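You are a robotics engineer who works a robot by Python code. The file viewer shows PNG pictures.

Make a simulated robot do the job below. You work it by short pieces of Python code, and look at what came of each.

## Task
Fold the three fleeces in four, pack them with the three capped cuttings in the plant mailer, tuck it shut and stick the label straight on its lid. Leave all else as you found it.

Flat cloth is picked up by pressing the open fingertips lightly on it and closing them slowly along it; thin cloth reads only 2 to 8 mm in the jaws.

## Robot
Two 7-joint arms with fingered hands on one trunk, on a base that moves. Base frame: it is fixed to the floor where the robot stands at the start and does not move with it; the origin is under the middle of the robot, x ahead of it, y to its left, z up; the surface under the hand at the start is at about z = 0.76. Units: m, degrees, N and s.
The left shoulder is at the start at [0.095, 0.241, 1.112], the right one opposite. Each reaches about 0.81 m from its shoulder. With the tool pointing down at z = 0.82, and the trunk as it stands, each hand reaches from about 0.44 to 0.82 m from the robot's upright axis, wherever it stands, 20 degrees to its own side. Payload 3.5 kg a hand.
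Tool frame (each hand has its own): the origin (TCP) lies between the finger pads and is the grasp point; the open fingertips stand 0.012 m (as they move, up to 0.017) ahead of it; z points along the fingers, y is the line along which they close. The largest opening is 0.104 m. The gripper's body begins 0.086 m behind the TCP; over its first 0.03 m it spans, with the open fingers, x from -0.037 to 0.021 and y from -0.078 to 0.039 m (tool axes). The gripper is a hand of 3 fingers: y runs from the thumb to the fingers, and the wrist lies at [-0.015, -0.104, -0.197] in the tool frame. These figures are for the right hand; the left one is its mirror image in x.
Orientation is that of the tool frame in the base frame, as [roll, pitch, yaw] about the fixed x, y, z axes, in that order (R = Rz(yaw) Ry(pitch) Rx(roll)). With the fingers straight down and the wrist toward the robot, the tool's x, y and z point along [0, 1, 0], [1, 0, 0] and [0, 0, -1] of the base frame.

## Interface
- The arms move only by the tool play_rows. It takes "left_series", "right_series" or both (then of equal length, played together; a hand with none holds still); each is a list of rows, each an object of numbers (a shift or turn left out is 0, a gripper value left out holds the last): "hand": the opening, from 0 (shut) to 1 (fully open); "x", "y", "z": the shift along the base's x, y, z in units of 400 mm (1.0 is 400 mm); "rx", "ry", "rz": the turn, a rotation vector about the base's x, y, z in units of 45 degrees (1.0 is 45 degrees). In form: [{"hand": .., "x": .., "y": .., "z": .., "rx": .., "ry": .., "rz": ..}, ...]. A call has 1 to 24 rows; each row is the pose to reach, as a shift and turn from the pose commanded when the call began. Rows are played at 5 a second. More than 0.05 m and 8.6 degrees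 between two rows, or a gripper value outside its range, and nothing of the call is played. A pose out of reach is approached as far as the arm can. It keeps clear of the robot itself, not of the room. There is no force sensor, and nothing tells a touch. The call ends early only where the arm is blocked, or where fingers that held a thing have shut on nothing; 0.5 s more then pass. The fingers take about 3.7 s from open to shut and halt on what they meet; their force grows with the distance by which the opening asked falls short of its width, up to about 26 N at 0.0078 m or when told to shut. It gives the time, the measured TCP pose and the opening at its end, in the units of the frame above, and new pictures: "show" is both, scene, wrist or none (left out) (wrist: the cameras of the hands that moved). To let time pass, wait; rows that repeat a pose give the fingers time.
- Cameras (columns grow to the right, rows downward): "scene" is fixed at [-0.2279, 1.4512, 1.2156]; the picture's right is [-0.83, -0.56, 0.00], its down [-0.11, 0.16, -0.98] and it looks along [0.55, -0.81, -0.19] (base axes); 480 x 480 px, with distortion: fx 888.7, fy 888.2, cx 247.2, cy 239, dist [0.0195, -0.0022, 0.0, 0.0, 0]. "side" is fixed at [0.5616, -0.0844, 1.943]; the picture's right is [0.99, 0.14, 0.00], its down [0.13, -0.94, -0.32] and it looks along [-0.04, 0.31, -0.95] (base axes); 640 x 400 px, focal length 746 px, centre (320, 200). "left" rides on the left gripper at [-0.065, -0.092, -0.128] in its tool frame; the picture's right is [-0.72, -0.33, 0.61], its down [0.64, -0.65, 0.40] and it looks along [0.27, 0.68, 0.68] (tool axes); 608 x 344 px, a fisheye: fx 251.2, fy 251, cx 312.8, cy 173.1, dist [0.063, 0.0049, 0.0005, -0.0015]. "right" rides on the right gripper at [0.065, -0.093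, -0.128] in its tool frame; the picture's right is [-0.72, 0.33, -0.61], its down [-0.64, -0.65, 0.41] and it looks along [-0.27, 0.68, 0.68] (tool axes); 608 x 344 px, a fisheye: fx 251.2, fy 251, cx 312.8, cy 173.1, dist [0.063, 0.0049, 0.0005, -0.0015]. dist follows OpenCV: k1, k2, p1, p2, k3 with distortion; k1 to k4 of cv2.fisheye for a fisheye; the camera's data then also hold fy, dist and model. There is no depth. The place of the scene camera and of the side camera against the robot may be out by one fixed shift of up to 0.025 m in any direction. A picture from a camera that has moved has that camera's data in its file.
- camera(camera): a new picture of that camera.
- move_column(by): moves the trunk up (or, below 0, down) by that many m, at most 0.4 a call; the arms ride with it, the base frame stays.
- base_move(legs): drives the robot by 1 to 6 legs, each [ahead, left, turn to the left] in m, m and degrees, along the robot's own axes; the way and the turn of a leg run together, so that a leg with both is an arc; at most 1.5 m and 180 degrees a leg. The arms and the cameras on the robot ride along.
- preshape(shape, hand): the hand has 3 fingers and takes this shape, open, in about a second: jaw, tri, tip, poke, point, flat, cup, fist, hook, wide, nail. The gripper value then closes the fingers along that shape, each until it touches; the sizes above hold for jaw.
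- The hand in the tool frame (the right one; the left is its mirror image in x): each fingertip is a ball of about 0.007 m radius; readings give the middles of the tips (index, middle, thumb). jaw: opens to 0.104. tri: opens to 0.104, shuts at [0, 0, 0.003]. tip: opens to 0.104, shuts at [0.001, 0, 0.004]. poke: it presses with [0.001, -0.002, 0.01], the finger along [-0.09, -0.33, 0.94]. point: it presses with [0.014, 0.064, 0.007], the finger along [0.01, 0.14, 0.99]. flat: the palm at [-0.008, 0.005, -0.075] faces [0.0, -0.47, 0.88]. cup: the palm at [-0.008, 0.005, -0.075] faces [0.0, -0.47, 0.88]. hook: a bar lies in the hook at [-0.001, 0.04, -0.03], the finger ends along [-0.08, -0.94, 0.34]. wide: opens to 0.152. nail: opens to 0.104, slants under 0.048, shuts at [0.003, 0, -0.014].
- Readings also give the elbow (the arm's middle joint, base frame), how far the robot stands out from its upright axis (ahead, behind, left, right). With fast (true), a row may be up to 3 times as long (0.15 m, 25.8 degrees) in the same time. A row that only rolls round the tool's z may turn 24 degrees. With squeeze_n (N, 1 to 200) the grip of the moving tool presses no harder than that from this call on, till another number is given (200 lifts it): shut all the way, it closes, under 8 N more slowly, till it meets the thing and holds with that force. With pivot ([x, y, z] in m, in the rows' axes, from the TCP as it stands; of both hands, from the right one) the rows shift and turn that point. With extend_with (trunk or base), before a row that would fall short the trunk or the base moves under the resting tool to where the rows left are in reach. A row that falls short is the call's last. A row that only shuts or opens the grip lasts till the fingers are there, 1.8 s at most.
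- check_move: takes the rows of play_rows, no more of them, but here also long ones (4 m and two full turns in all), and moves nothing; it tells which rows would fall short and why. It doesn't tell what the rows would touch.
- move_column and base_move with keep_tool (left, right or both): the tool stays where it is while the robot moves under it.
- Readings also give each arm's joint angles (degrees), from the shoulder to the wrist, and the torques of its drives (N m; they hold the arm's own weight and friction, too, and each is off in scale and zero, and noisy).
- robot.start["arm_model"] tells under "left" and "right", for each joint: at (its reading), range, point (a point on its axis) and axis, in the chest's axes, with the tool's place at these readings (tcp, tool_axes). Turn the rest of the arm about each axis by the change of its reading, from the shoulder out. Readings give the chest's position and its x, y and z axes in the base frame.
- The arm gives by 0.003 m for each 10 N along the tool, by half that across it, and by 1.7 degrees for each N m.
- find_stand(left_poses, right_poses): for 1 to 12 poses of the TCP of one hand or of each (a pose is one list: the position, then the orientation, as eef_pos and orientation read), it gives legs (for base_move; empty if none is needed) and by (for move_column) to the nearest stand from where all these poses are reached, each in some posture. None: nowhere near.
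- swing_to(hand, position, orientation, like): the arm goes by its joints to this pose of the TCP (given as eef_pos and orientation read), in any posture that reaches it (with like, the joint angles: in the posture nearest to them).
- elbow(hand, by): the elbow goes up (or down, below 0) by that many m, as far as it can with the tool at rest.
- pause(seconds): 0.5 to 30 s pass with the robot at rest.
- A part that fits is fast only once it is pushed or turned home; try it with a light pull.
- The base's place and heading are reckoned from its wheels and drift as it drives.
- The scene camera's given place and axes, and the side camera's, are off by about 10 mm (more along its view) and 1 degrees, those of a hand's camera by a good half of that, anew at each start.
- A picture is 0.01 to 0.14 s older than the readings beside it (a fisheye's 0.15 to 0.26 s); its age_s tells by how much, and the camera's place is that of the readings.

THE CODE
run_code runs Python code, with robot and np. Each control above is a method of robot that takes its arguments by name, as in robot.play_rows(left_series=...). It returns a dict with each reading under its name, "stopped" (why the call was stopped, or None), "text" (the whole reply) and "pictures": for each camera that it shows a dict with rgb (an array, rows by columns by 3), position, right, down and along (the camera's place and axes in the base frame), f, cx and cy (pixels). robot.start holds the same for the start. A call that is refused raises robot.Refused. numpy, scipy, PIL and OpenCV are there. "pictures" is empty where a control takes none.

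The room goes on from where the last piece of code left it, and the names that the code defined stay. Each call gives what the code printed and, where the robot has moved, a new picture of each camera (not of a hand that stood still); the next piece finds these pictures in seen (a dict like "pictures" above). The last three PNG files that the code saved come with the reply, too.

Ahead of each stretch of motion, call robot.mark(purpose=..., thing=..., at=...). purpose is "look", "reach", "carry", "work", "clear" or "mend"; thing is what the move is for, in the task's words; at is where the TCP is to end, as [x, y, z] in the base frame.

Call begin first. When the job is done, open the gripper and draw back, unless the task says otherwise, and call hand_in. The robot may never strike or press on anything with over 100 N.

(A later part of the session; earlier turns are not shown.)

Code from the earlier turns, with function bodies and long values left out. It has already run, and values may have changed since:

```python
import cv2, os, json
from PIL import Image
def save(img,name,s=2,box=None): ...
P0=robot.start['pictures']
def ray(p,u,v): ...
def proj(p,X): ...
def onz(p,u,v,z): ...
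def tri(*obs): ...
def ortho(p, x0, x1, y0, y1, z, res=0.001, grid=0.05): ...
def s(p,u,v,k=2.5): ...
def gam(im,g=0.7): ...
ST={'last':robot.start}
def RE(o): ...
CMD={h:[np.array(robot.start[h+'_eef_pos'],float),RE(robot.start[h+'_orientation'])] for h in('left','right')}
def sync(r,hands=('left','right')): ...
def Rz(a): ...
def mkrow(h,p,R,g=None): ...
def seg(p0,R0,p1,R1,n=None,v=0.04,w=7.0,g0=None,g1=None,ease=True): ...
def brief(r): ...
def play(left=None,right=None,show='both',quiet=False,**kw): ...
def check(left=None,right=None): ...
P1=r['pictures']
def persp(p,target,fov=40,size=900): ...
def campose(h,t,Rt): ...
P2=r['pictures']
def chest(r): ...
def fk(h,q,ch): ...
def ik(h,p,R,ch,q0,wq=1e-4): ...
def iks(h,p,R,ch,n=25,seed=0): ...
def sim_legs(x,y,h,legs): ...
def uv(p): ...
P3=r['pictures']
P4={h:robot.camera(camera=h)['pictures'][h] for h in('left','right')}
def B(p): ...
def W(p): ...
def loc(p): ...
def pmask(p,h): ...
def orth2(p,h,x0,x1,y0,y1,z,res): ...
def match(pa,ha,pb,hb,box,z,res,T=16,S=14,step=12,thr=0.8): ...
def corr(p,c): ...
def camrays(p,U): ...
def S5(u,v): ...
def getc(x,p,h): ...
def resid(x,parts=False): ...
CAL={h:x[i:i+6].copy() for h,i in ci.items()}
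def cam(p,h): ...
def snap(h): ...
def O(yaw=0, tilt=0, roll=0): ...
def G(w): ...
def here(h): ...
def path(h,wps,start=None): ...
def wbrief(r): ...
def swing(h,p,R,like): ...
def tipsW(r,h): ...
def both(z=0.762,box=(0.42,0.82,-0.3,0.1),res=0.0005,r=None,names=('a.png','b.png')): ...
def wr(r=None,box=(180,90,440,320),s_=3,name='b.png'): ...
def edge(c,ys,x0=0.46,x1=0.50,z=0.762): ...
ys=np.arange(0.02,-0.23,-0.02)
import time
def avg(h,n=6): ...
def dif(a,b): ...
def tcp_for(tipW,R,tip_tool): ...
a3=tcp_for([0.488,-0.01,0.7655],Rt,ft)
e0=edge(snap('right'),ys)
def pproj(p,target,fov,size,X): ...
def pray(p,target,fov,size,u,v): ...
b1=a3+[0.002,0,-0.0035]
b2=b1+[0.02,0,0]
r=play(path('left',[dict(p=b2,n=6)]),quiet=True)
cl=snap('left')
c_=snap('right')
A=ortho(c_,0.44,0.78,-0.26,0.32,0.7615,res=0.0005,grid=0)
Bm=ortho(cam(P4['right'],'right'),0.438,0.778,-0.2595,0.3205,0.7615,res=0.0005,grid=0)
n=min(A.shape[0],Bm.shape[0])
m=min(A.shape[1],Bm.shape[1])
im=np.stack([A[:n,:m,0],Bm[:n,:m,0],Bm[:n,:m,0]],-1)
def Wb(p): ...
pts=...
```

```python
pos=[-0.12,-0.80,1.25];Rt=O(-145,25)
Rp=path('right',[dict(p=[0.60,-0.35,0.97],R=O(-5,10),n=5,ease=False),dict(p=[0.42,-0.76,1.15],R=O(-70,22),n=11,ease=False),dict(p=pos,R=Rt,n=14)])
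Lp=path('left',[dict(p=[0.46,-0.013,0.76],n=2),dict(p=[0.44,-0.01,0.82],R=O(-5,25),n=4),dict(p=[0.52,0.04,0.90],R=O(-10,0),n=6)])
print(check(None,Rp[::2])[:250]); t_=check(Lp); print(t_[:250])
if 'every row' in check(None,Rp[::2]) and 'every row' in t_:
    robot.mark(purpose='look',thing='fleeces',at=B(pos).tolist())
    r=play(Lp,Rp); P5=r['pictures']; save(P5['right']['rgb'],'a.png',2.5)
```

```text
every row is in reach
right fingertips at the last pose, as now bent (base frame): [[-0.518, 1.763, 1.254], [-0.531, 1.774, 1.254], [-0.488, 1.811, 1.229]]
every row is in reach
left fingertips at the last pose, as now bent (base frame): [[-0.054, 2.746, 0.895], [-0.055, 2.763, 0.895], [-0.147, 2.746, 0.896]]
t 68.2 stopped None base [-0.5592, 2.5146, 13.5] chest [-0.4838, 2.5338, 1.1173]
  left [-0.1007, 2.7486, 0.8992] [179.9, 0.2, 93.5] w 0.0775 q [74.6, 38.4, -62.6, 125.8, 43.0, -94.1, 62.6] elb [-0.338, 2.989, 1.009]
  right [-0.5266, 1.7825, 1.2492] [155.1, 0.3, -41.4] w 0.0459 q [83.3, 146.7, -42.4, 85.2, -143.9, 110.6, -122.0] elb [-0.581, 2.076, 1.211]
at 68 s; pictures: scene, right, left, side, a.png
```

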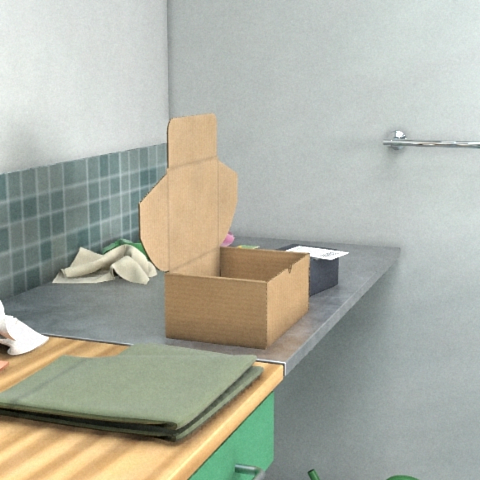

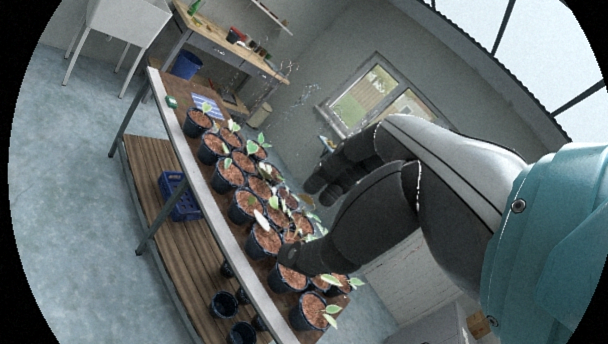

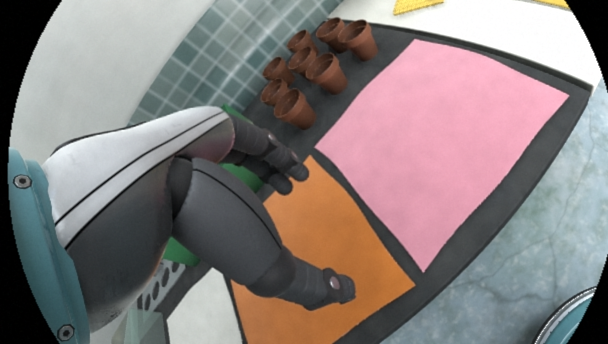

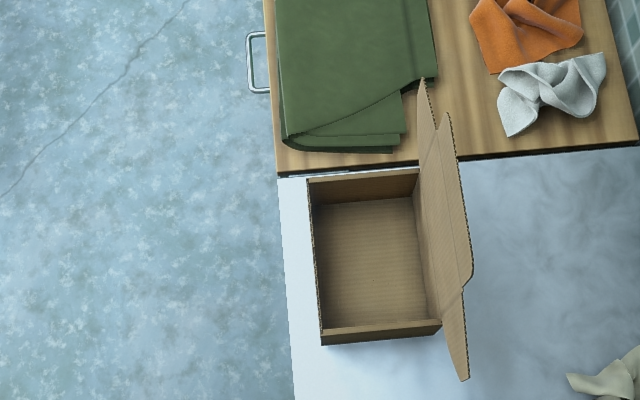

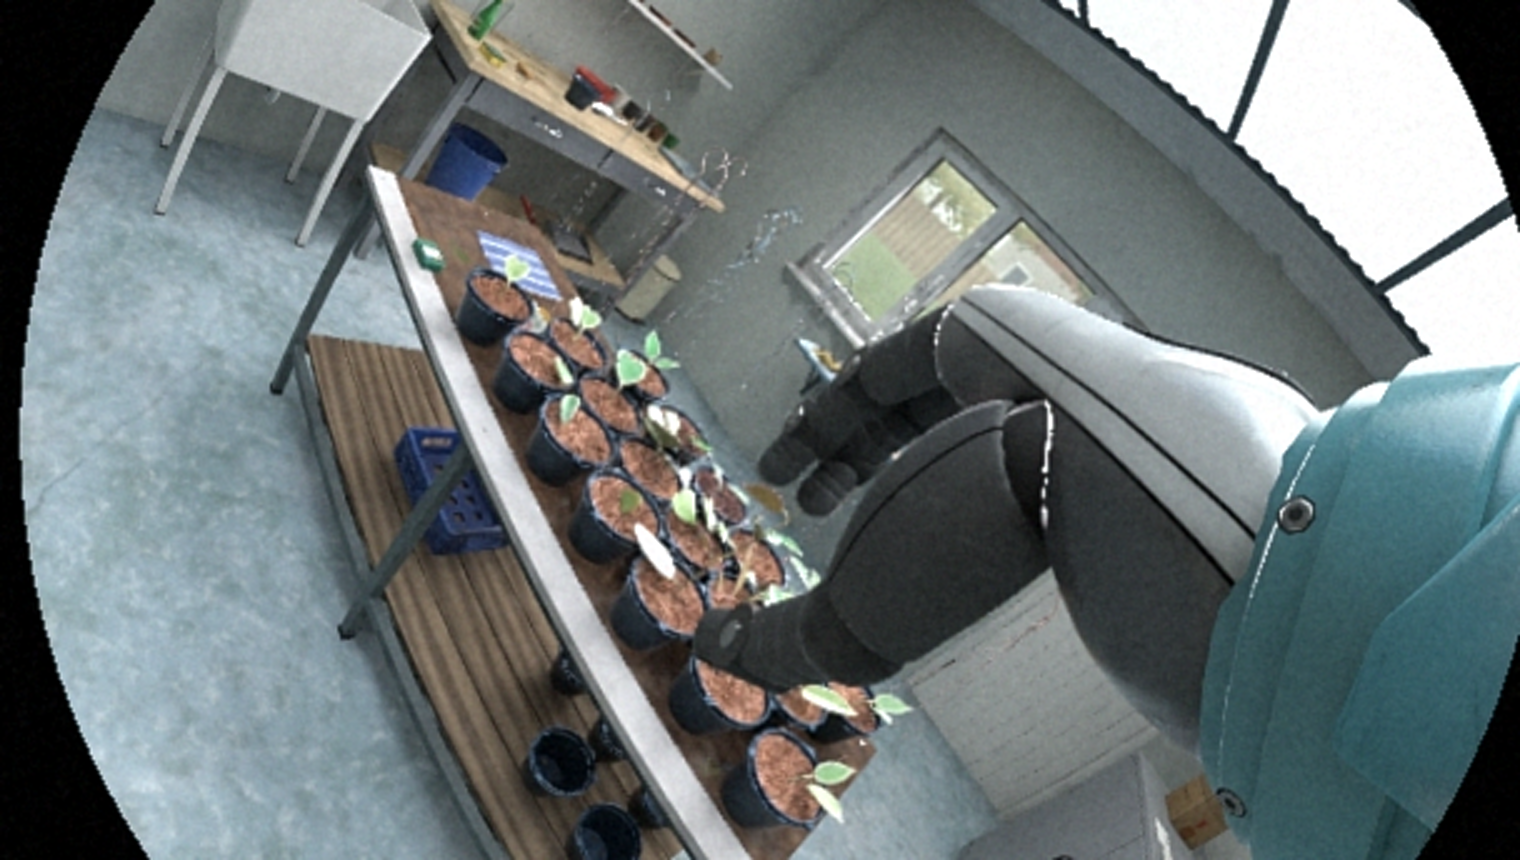

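```python
FR0={'o':np.zeros(3),'R':Rz(0)}
def cb(p,h): return corr(p,CAL[h])
a=gam(persp(cb(P1['right'],'right'),[1.05,-0.13,0.78],50,1300))[350:950]
b=gam(persp(cb(P3['right'],'right'),[1.05,-0.13,0.78],50,1300))[350:950]
Image.fromarray(np.concatenate([a,b],0)).save('a.png')
sc2=avg('scene',4).astype(np.uint8)
def cr(im): return cv2.resize(gam(im[225:295,45:165]),None,fx=10,fy=10,interpolation=cv2.INTER_CUBIC)
Image.fromarray(np.concatenate([cr(P0['scene']['rgb']),cr(sc2)],0)).save('b.png')
c_=snap('left')
Image.fromarray(ortho(c_,0.44,0.78,-0.26,0.32,0.7615,res=0.0005,grid=0)).save('c.png')
```

```text
at 68 s; pictures: a.png, b.png, c.png
```

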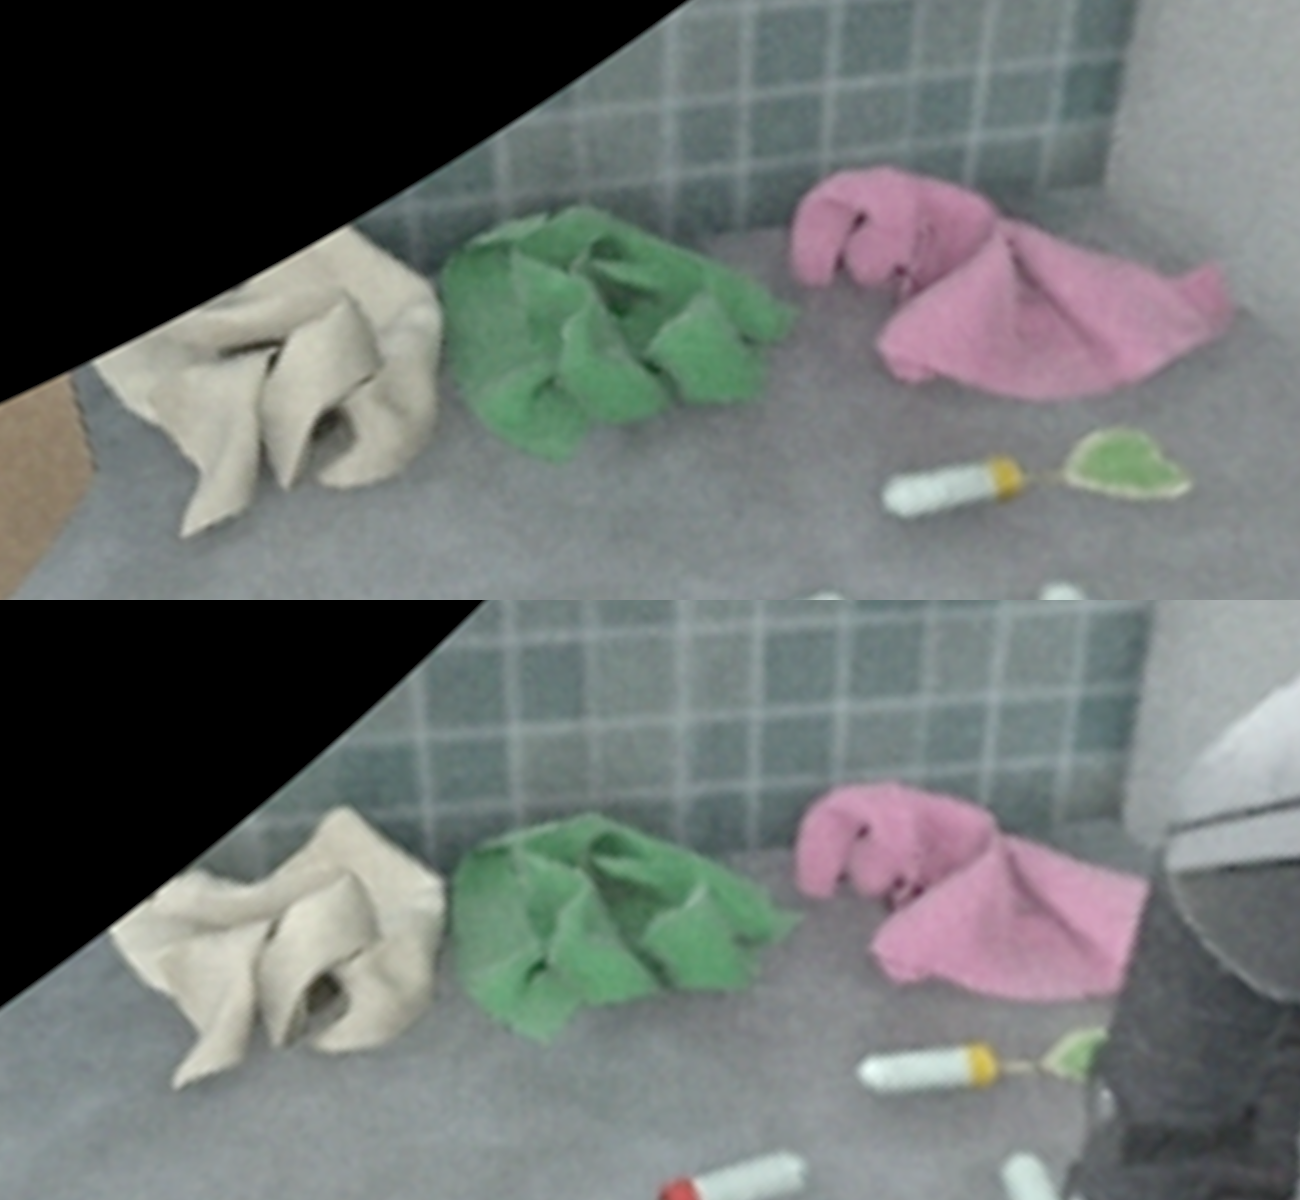

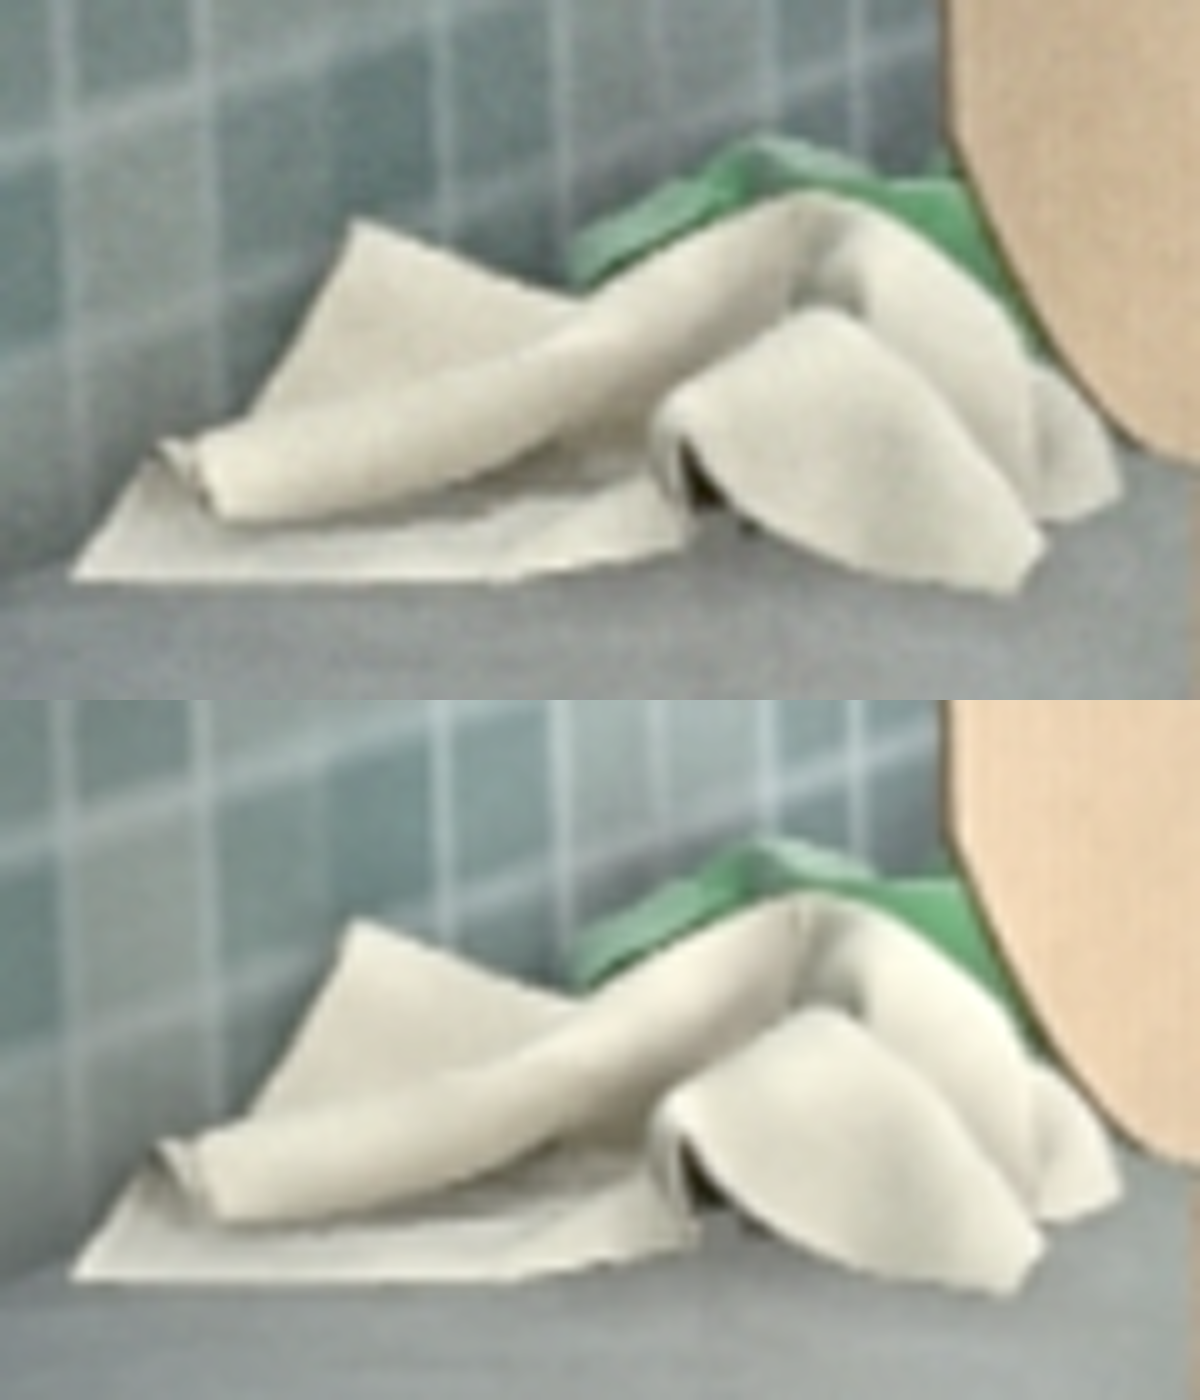

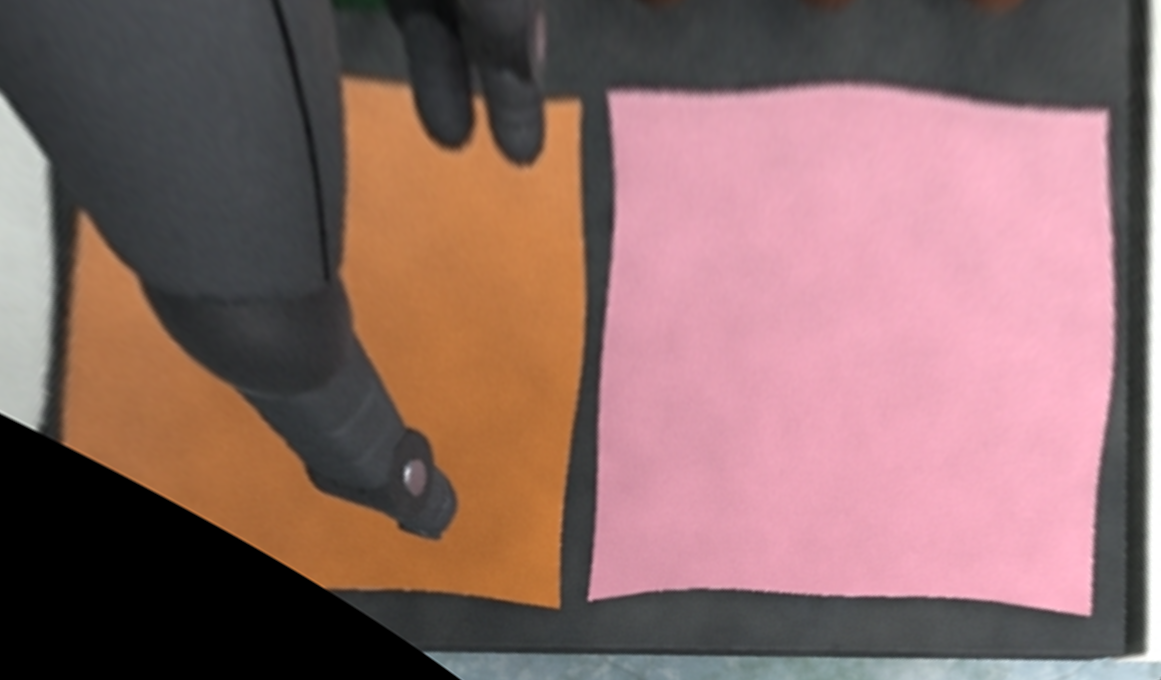

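```python
robot.mark(purpose='mend',thing='pink fleece',at=B([0.54,-0.015,0.77]).tolist())
Lp=path('left',[dict(p=[0.54,-0.015,0.79],R=O(-10),n=5,g1=G(0.075)),dict(p=[0.54,-0.015,0.7702],n=4)])
r=play(Lp,quiet=True); wbrief(r)
robot.mark(purpose='work',thing='pink fleece',at=B([0.54,-0.015,0.769]).tolist())
w=0.075
for k in range(4):
    n=max(2,int(np.ceil(w/0.004)))
    t0=time.time();ts=r['time_s']
    r=play(path('left',[dict(p=[0.54,-0.015,0.7702],R=O(-10),n=1),dict(p=[0.54,-0.015,0.7692],n=n,g0=G(w),g1=0,ease=False),dict(n=2,g1=0)]),quiet=True)
    print(r['stopped'],r['left_width'],r['time_s']-ts,time.time()-t0); w=r['left_width']
    if not r['stopped']: break
wbrief(r)
save(gam(snap('left')['rgb']),'a.png',4,(180,90,460,320))
```

```text
left W [ 0.5409 -0.0151  0.771 ] err [0.0009 0.0001 0.0008] w 0.0741 tips [[-0.0062, 0.0449, 0.0044], [0.0113, 0.0446, 0.0032], [0.0001, -0.0461, 0.0028]] tq [10.5, -0.51, 3.97, 2.23, -0.07, 0.2, 0.0] elb [0.34 0.28 0.95]
  right W [-0.1197 -0.7998  1.2491] err [ 0.0002  0.0002 -0.0009] w 0.0459 tips [[0.0062, 0.0308, 0.0046], [-0.0105, 0.03, 0.0034], [0.0004, -0.0309, 0.0033]] tq [-6.74, 3.54, 5.07, 0.43, -0.49, -0.58, 0.1] elb [-0.1  -0.5   1.21]
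STOPPED time_s: 77.2
left_eef_pos: [-0.068, 2.6998, 0.7719]
left_orientation: [179.9, 0.2, 93.5]
left_width: 0.0411
left_shape: jaw
left_fingertips: [[-0.006, 0.0294, 0.0043], [0.0112, 0.0272, 0.0039], [-0.0002, -0.0302, 0.0028]]
left_joint angles: [64.3, 28.2, -73.7, 109.6, 24.5, -80.8, 64.9]
left_joint torques: [11.63, -0.07, 4.44, 2.07, -0.28, 0.14, -0.04]
left_elbow: [-0.33, 2.94, 0.948]
right_eef_pos: [-0.5269, 1.7827, 1.2491]
right_orientation: [155.2, 0.2, -41.4]
right_width: 0.0459
right_shape: jaw
right_fingertips: [[0.0062, 0.0308, 0.0046], [-0.0105, 0.03, 0.0034], [0.0004, -0.0309, 0.0033]]
stopped in row 10 (left hand): the held thing left the tool; the commanded pose is now the measured one 0.0411 6.6000000000000085 9.84254264831543
None 0.0 4.3999999999999915 7.504035949707031
  left W [ 0.5412 -0.0143  0.7708] err [0.001  0.0009 0.0016] w 0.0 tips [[-0.0075, 0.0041, 0.003], [0.0121, 0.0032, 0.0012], [0.0008, 0.0003, 0.001]] tq [9.51, -0.63, 3.13, 3.03, 0.34, 0.24, 0.05] elb [0.34 0.28 0.95]
  right W [-0.1197 -0.7998  1.2492] err [ 0.0002  0.0003 -0.0008] w 0.0459 tips [[0.0062, 0.0308, 0.0046], [-0.0105, 0.03, 0.0034], [0.0004, -0.0309, 0.0033]] tq [-6.84, 3.46, 4.95, 0.54, -0.48, -0.56, 0.02] elb [-0.1  -0.5   1.21]
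at 82 s; pictures: scene, left, side, a.png
```

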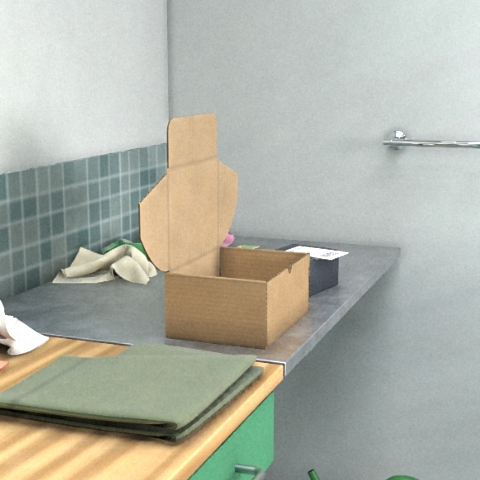

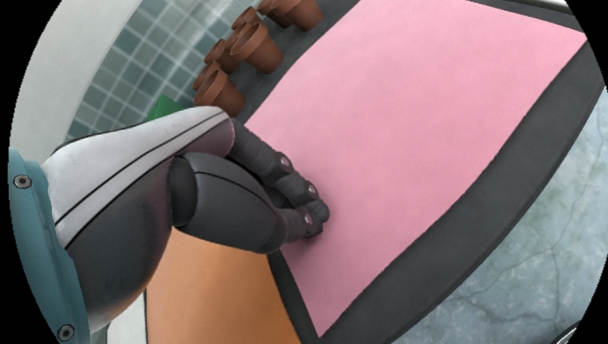

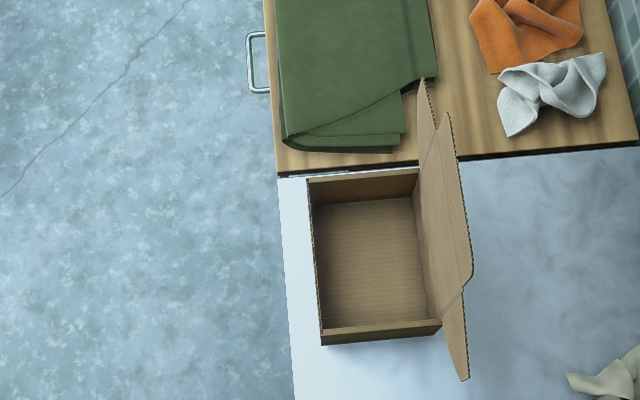

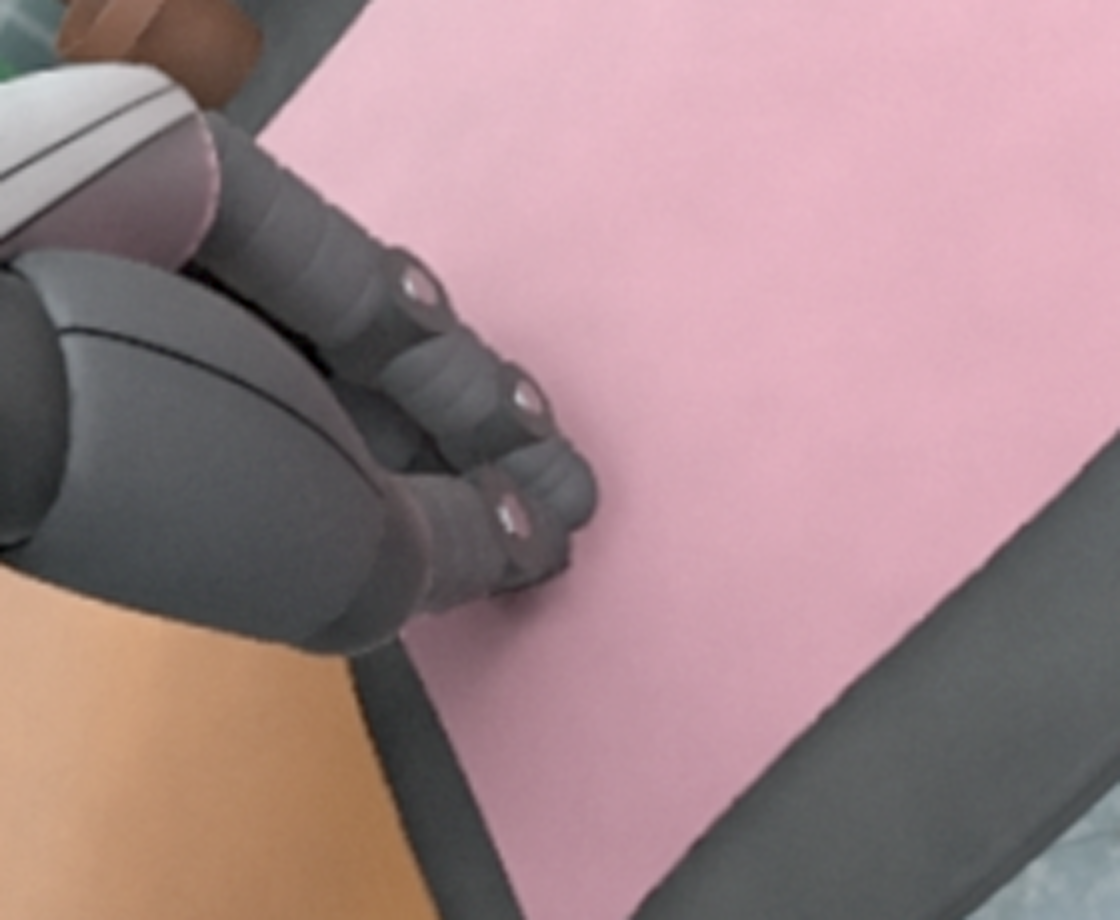

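```python
Rt=O(0,40); ft=[0.0025,0.046,0.004]
a1=tcp_for([0.487,-0.025,0.785],Rt,ft);a2=tcp_for([0.487,-0.025,0.7635],Rt,ft);a3=tcp_for([0.484,0.06,0.7635],Rt,ft)
robot.mark(purpose='mend',thing='pink fleece',at=B(a3).tolist())
r=play(path('left',[dict(p=[0.535,-0.015,0.795],n=3)]),quiet=True)
im0=snap('left')['rgb']
Lp=path('left',[dict(p=[0.46,-0.02,0.795],R=O(-4,22),n=7,g0=0,g1=G(0.04),ease=False),dict(p=a1,R=Rt,n=7,g0=G(0.04),g1=G(0.078),ease=False),dict(p=a2,n=3)])
r=play(Lp,quiet=True); wbrief(r); print(tipsW(r,'left'))
r=play(path('left',[dict(p=a3,n=12)]),quiet=True); wbrief(r); print(tipsW(r,'left'))
cl=snap('left')
Image.fromarray(gam(persp(cl,[0.485,0.02,0.765],45,1100),0.6)[300:800]).save('a.png')
save(gam(im0),'b.png',3,(180,90,460,320))
```

```text
left W [ 0.4492 -0.0275  0.7378] err [ 0.     -0.      0.0008] w 0.0797 tips [[-0.0068, 0.0472, 0.0043], [0.0111, 0.0467, 0.0035], [-0.0001, -0.0473, 0.0032]] tq [5.81, -0.98, 2.42, 3.6, -0.33, 0.17, 0.08] elb [0.27 0.26 0.87]
  right W [-0.1198 -0.7998  1.2491] err [ 0.0001  0.0002 -0.0009] w 0.0459 tips [[0.0062, 0.0308, 0.0046], [-0.0105, 0.03, 0.0034], [0.0004, -0.0309, 0.0033]] tq [-6.27, 3.26, 4.43, 0.4, -0.52, -0.56, 0.05] elb [-0.1  -0.5   1.21]
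[[ 0.488  -0.0343  0.765 ]
 [ 0.487  -0.0164  0.7653]
 [ 0.4152 -0.0277  0.7048]]
  left W [0.4463 0.0562 0.7382] err [ 0.0005 -0.0013  0.0012] w 0.0791 tips [[-0.0059, 0.0463, 0.0041], [0.0112, 0.0458, 0.004], [-0.0001, -0.0473, 0.0032]] tq [4.89, 3.87, 1.72, 2.84, 0.39, -0.51, 0.04] elb [0.25 0.34 0.91]
  right W [-0.1198 -0.8002  1.2489] err [ 0.0002 -0.0002 -0.0011] w 0.0459 tips [[0.0062, 0.0308, 0.0046], [-0.0105, 0.03, 0.0034], [0.0004, -0.0309, 0.0033]] tq [-6.66, 3.42, 4.85, 0.04, -0.49, -0.57, 0.06] elb [-0.1  -0.5   1.21]
[[0.4842 0.0501 0.7651]
 [0.4838 0.0672 0.7649]
 [0.4125 0.0562 0.705 ]]
at 89 s; pictures: scene, left, side, a.png, b.png
```

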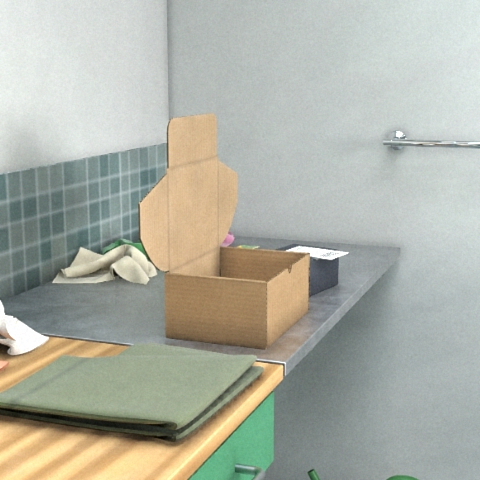

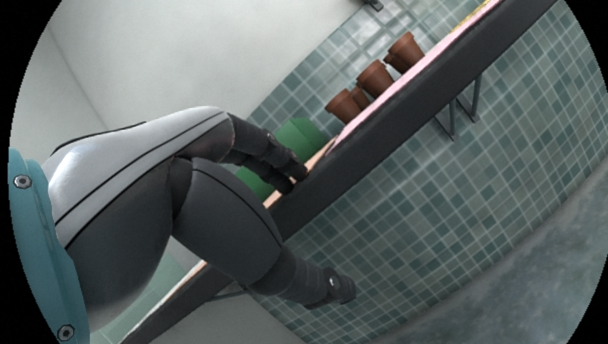

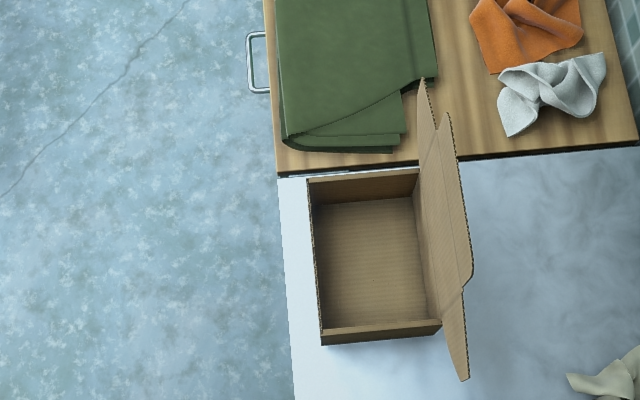

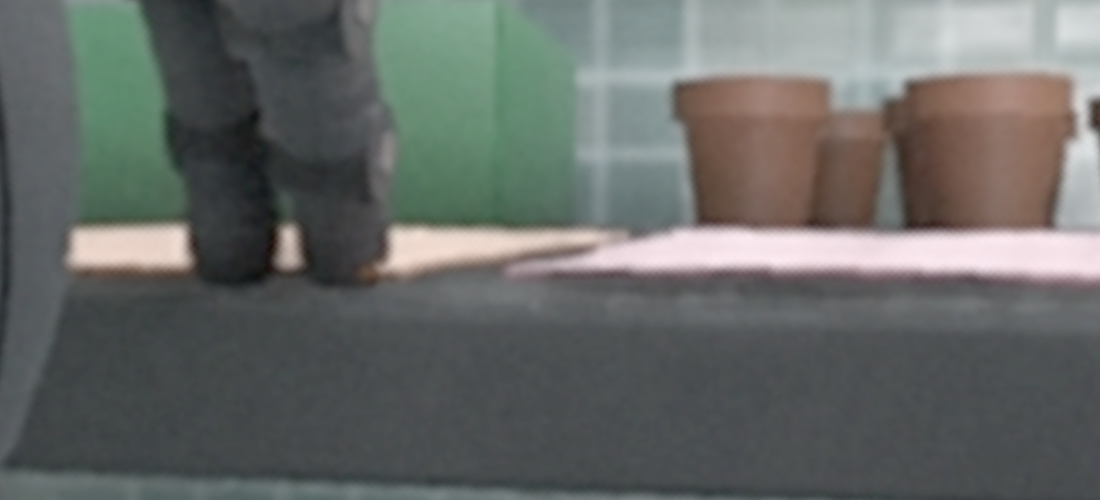

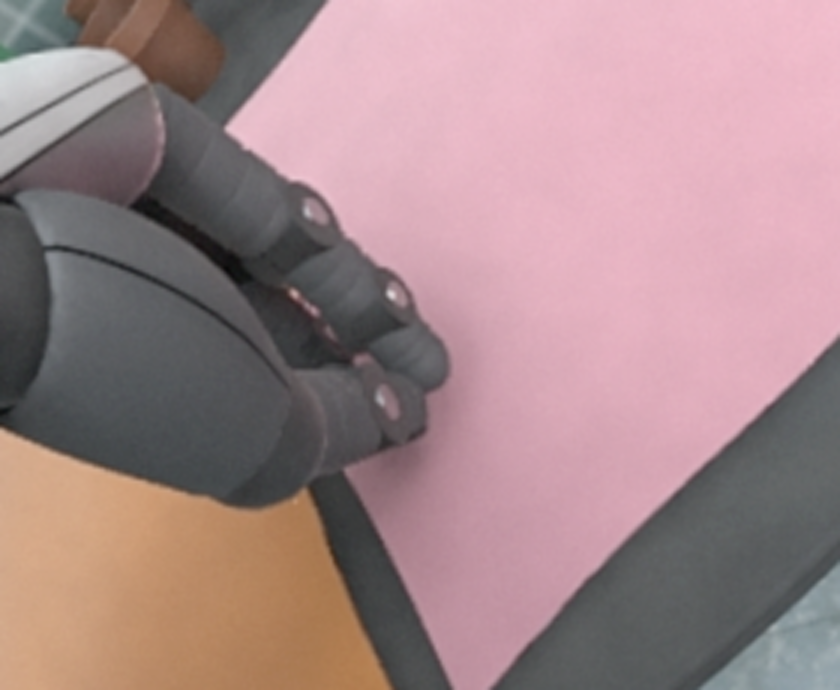

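```python
a4=tcp_for([0.486,0.27,0.772],Rt,ft);a5=tcp_for([0.486,0.29,0.7638],Rt,ft);a6=tcp_for([0.489,0.345,0.7638],Rt,ft)
Lp=path('left',[dict(p=a3+[0,0.02,0.008],n=2,ease=False),dict(p=a4,n=6,ease=False),dict(p=a5,n=2,ease=False),dict(p=a6,n=7)])
t_=check(Lp);print(t_[:200])
if 'every row' in t_:
    robot.mark(purpose='mend',thing='white fleece',at=B(a6).tolist())
    r=play(Lp,quiet=True); wbrief(r); print(tipsW(r,'left'))
    cl=snap('left')
    Image.fromarray(gam(persp(cl,[0.485,0.29,0.765],60,1300),0.6)[400:900]).save('a.png')
```

```text
every row is in reach
left fingertips at the last pose, as now bent (base frame): [[-0.2, 3.03, 0.763], [-0.204, 3.046, 0.763], [-0.271, 3.019, 0.704]]
  left W [0.4518 0.3418 0.7386] err [ 0.0007 -0.0006  0.0013] w 0.0792 tips [[-0.0059, 0.0463, 0.0041], [0.0112, 0.0458, 0.004], [-0.0001, -0.0473, 0.0032]] tq [1.99, 8.54, 1.51, 0.1, 0.48, -0.31, 0.04] elb [0.14 0.46 1.06]
  right W [-0.1197 -0.8004  1.2487] err [ 0.0003 -0.0003 -0.0013] w 0.0459 tips [[0.0062, 0.0308, 0.0046], [-0.0105, 0.03, 0.0034], [0.0004, -0.0309, 0.0033]] tq [-6.77, 3.48, 4.84, 0.4, -0.52, -0.51, 0.04] elb [-0.1  -0.5   1.21]
[[0.4897 0.3358 0.7655]
 [0.4893 0.3529 0.7653]
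 [0.4178 0.3418 0.7055]]
at 93 s; pictures: scene, left, side, a.png
```

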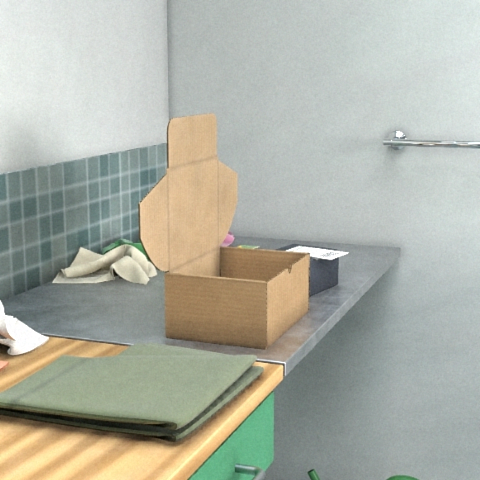

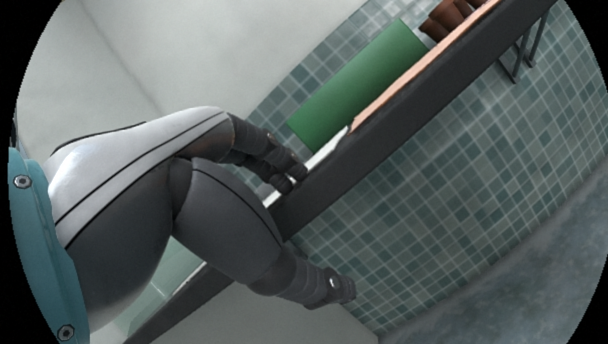

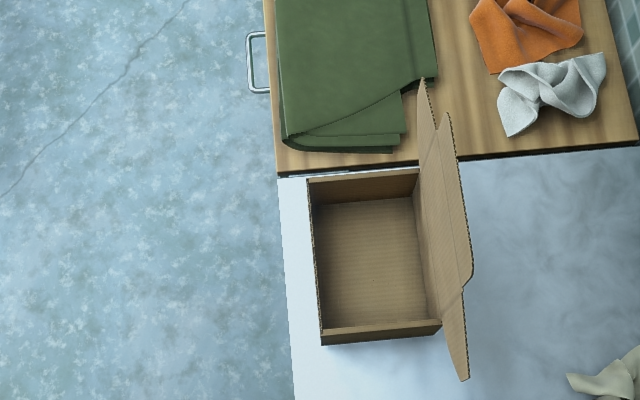

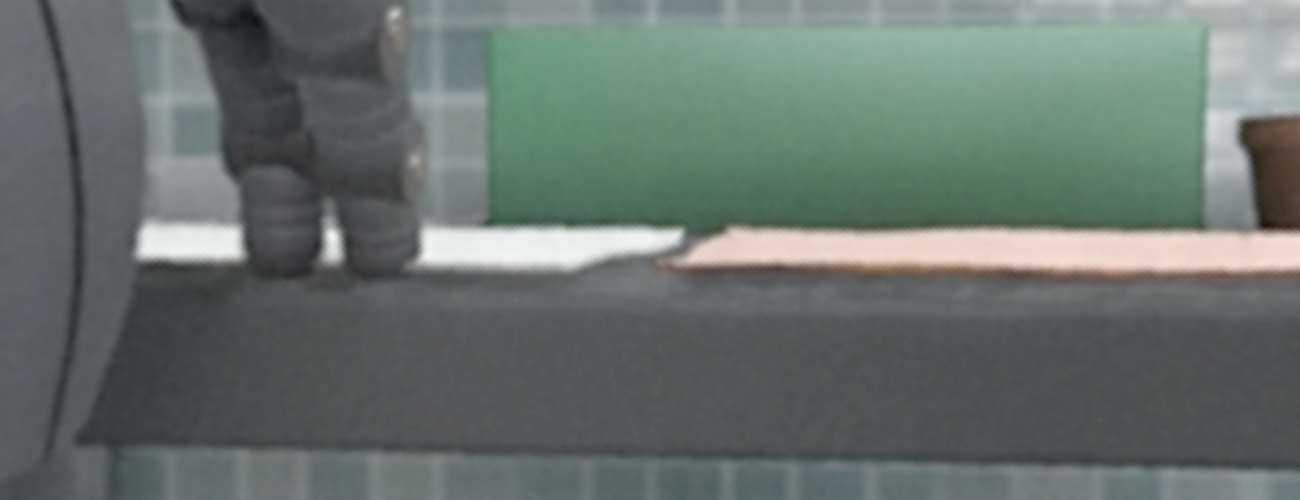

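```python
r=ST['last'];ch=chest(r)
q0=np.array(r['right_joint angles'])
for tgt,Rt in[([0.52,-0.33,0.98],O(0,10)),([0.45,-0.55,1.05],O(-30,25))]:
  sols=[s_ for s_ in iks('right',B(tgt),Rt,ch,30)]
  for m_,q,e in sols[:8]:
    P=np.array([W(fk('right',q0+(q-q0)*t,ch)[0]) for t in np.linspace(0,1,15)])
    d=P[-1]-P[0];d/=np.linalg.norm(d);dev=np.linalg.norm(np.cross(P-P[0],d),axis=1).max()
    print(round(m_),q.round(),W(e).round(2),'min',P.min(0).round(2),'max',P.max(0).round(2),'dev',dev.round(2))
```

```text
8 [  86.   67.  -62.  136. -128.   85. -114.] [ 0.26 -0.59  1.09] min [-0.12 -0.86  0.98] max [ 0.53 -0.33  1.25] dev 0.26
8 [  91.   67.  -67.  136. -127.   83. -113.] [ 0.26 -0.59  1.1 ] min [-0.12 -0.86  0.98] max [ 0.53 -0.33  1.25] dev 0.26
8 [ 76.  64. -50. 136.  51. -89.  62.] [ 0.26 -0.58  1.06] min [-0.12 -0.87  0.98] max [ 0.62 -0.33  1.33] dev 0.35
8 [-16. 128.  28. 136.  55. -51.  92.] [ 0.23 -0.55  1.27] min [-0.12 -0.84  0.98] max [ 0.61 -0.33  1.31] dev 0.31
8 [ 84.  66. -60. 136.  52. -86.  65.] [ 0.26 -0.59  1.08] min [-0.12 -0.87  0.98] max [ 0.62 -0.33  1.31] dev 0.35
8 [  55.   47.  -22.  136.   42. -105.   47.] [ 0.28 -0.53  0.97] min [-0.12 -0.87  0.98] max [ 0.62 -0.33  1.37] dev 0.38
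8 [  57.   50.  -26.  136.   44. -102.   50.] [ 0.28 -0.54  0.99] min [-0.12 -0.87  0.98] max [ 0.62 -0.33  1.36] dev 0.38
8 [  55.   47.  -22.  136.   42. -105.   47.] [ 0.28 -0.53  0.97] min [-0.12 -0.87  0.98] max [ 0.62 -0.33  1.37] dev 0.38
1 [ 69. 114. -46. 143.  48. -65.  79.] [ 0.04 -0.6   1.19] min [-0.12 -0.86  1.05] max [ 0.49 -0.55  1.32] dev 0.26
1 [  83.  110.  -55.  143. -131.   71. -106.] [ 0.05 -0.61  1.16] min [-0.12 -0.85  1.05] max [ 0.45 -0.55  1.25] dev 0.16
1 [ 66. 116. -44. 143.  48. -64.  80.] [ 0.04 -0.6   1.2 ] min [-0.12 -0.86  1.05] max [ 0.5  -0.55  1.32] dev 0.26
1 [ 99. -22.  68. 143. -41. -99. -78.] [ 0.41 -0.23  1.11] min [-0.12 -0.87  1.05] max [ 0.45 -0.45  1.58] dev 0.5
1 [  59.  119.  -40.  143. -132.   60.  -96.] [ 0.04 -0.59  1.22] min [-0.12 -0.85  1.05] max [ 0.45 -0.55  1.27] dev 0.18
1 [  28.   47.   33.  143.   31. -112.   28.] [ 0.2  -0.55  0.93] min [-0.12 -0.86  1.05] max [ 0.51 -0.45  1.49] dev 0.43
1 [  18.   56.   37.  143.   38. -105.   38.] [ 0.16 -0.58  0.96] min [-0.12 -0.86  1.05] max [ 0.51 -0.45  1.47] dev 0.42
1 [-11.  69.  54. 143.  45. -92.  53.] [ 0.1  -0.61  1.03] min [-0.12 -0.85  1.05] max [ 0.54 -0.42  1.42] dev 0.4
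at 93 s; pictures: none, as the robot has not moved
```

```python
robot.mark(purpose='clear',thing='white fleece',at=B([0.52,0.16,0.95]).tolist())
Lp=path('left',[dict(p=[0.445,0.335,0.76],n=2),dict(p=[0.45,0.29,0.84],R=O(0,30),n=4,ease=False),dict(p=[0.52,0.16,0.96],R=O(0,5),n=7)])
print(check(Lp)[:150]); r=play(Lp,show='none')
robot.mark(purpose='reach',thing='fleeces',at=B([0.54,-0.28,0.98]).tolist())
try:
    r=swing('right',[0.54,-0.28,0.98],O(0,5),[70,55,-52,132,45,-92,62]); brief(r)
except robot.Refused as e: print('refused',e)
```

```text
left hand would fall short: row 9, 10, 11 (row 9: joint 4 at its end (1 is at the shoulder); short by 0.033 m and 4.0 degrees; another posture of the 
t 95.6 stopped None base [-0.5592, 2.5146, 13.5] chest [-0.4838, 2.5339, 1.1165]
  left [-0.2024, 2.9493, 0.8681] [155.9, 0.3, 103.6] w 0.0793 q [63.3, 95.4, -82.8, 144.0, -3.6, -48.5, 93.3] elb [-0.591, 3.067, 1.115]
  right [-0.5268, 1.7828, 1.2492] [155.2, 0.2, -41.4] w 0.0459 q [83.2, 146.7, -42.3, 84.9, -143.7, 110.7, -122.0] elb [-0.58, 2.076, 1.211]
swing None
t 101.1 stopped None base [-0.5592, 2.5146, 13.5] chest [-0.4837, 2.5338, 1.1169]
  left [-0.2025, 2.9496, 0.8674] [155.9, 0.4, 103.5] w 0.0793 q [63.2, 95.4, -82.9, 143.9, -4.0, -48.4, 93.6] elb [-0.591, 3.067, 1.115]
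  right [-0.0067, 2.4423, 0.9796] [175.0, 0.1, 103.5] w 0.0458 q [77.7, 47.1, -49.1, 127.9, 49.0, -101.0, 60.7] elb [-0.156, 2.154, 1.038]
at 101 s; pictures: scene, right, left, side
```

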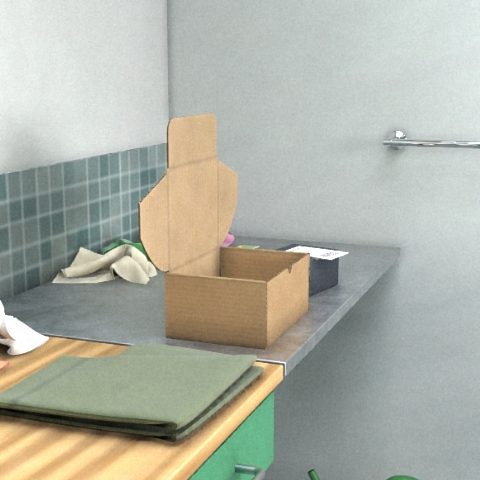

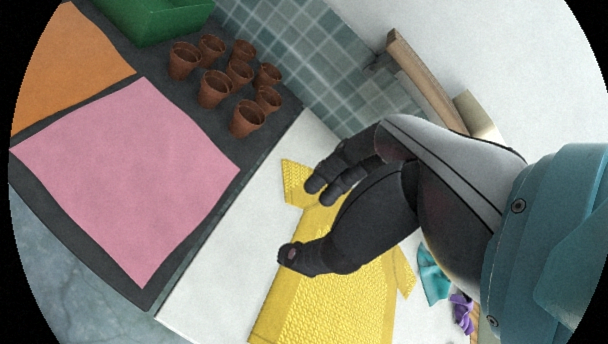

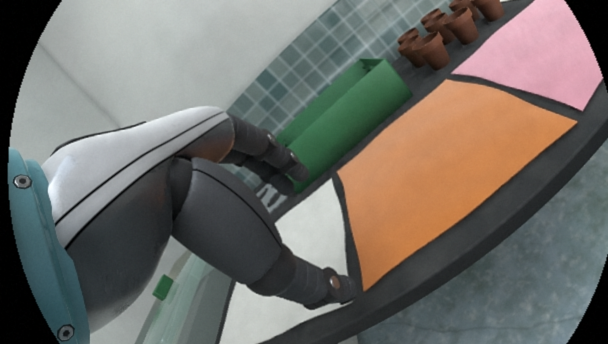

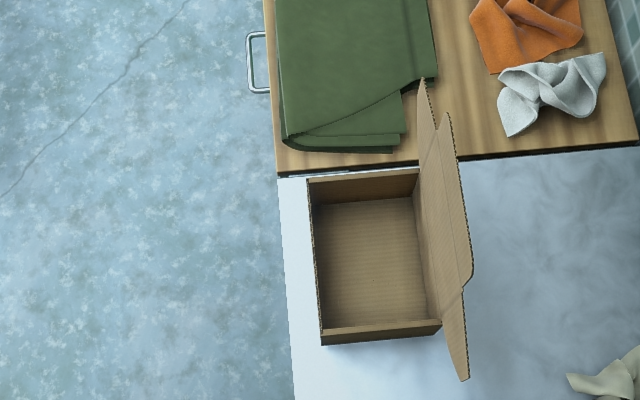

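```python
def play(left=None,right=None,show='both',quiet=False,**kw):
    ser={h:list(x) for h,x in(('left',left),('right',right)) if x}
    n=max(len(x) for x in ser.values())
    for h in ser: ser[h]+= [ser[h][-1]]*(n-len(ser[h]))
    nch=int(np.ceil(n/24)); L=int(np.ceil(n/nch))
    for i in range(0,n,L):
        a={h+'_series':[mkrow(h,*q) for q in x[i:i+L]] for h,x in ser.items()}
        r=robot.play_rows(show=show if i+L>=n else 'none',**a,**kw)
        ST['last']=r
        extra=[t for t in r['text'].split('chest axes')[1].split('\n')[1:] if t.strip()]
        if r['stopped'] or any('short' in t for t in extra):
            print('STOPPED',r['stopped'],extra); sync(r,ser.keys()); r['bad']=True; break
        if extra: print('note',extra)
        for h,x in ser.items():
            q=x[min(i+L,n)-1]; CMD[h]=[np.array(q[0],float),q[1]]
    if not quiet: brief(r)
    return r
def ok(left=None,right=None):
    def sub(x):
        if not x or len(x)<=24: return x
        idx=np.unique(np.linspace(0,len(x)-1,24).round().astype(int)); return [x[i] for i in idx]
    if left and right:
        n=max(len(left),len(right)); left=list(left)+[left[-1]]*(n-len(left)); right=list(right)+[right[-1]]*(n-len(right))
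    t=check(sub(left),sub(right))
    if 'every row is in reach' in t: return True
    print(t[:700]); return False
sync(ST['last'])
robot.mark(purpose='reach',thing='fleeces',at=B([0.53,0.17,0.98]).tolist())
r=swing('left',[0.53,0.17,0.98],O(0,5),[77,47,-52,130,48,-98,61])
robot.mark(purpose='reach',thing='fleeces',at=[0.62,-0.25,0.98])
t0=time.time();ts=r['time_s']
r=robot.base_move(legs=[[-0.01,-1.28,0],[-0.01,-1.28,0]]); brief(r); sync(r); ST['last']=r; print(time.time()-t0,r['time_s']-ts)
P6={h:robot.camera(camera=h)['pictures'][h] for h in('left','right','side','scene')}
save(P6['left']['rgb'],'a.png',2.5);save(P6['right']['rgb'],'b.png',2.5)
```

```text
swing None
t 115.6 stopped None base [0.0472, -0.0521, 13.3] chest [0.1197, -0.0321, 1.1162]
  left [0.4842, 0.3085, 0.9798] [174.9, 0.0, 103.1] w 0.0793 q [74.2, 57.4, -44.6, 130.1, 53.8, -94.9, 56.5] elb [0.192, 0.481, 1.046]
  right [0.5959, -0.1275, 0.9801] [175.0, 0.2, 103.2] w 0.0458 q [77.8, 47.2, -49.1, 128.0, 49.1, -101.1, 60.6] elb [0.445, -0.415, 1.038]
11.1029953956604 12.599999999999994
at 116 s; pictures: scene, right, left, side, a.png, b.png
```

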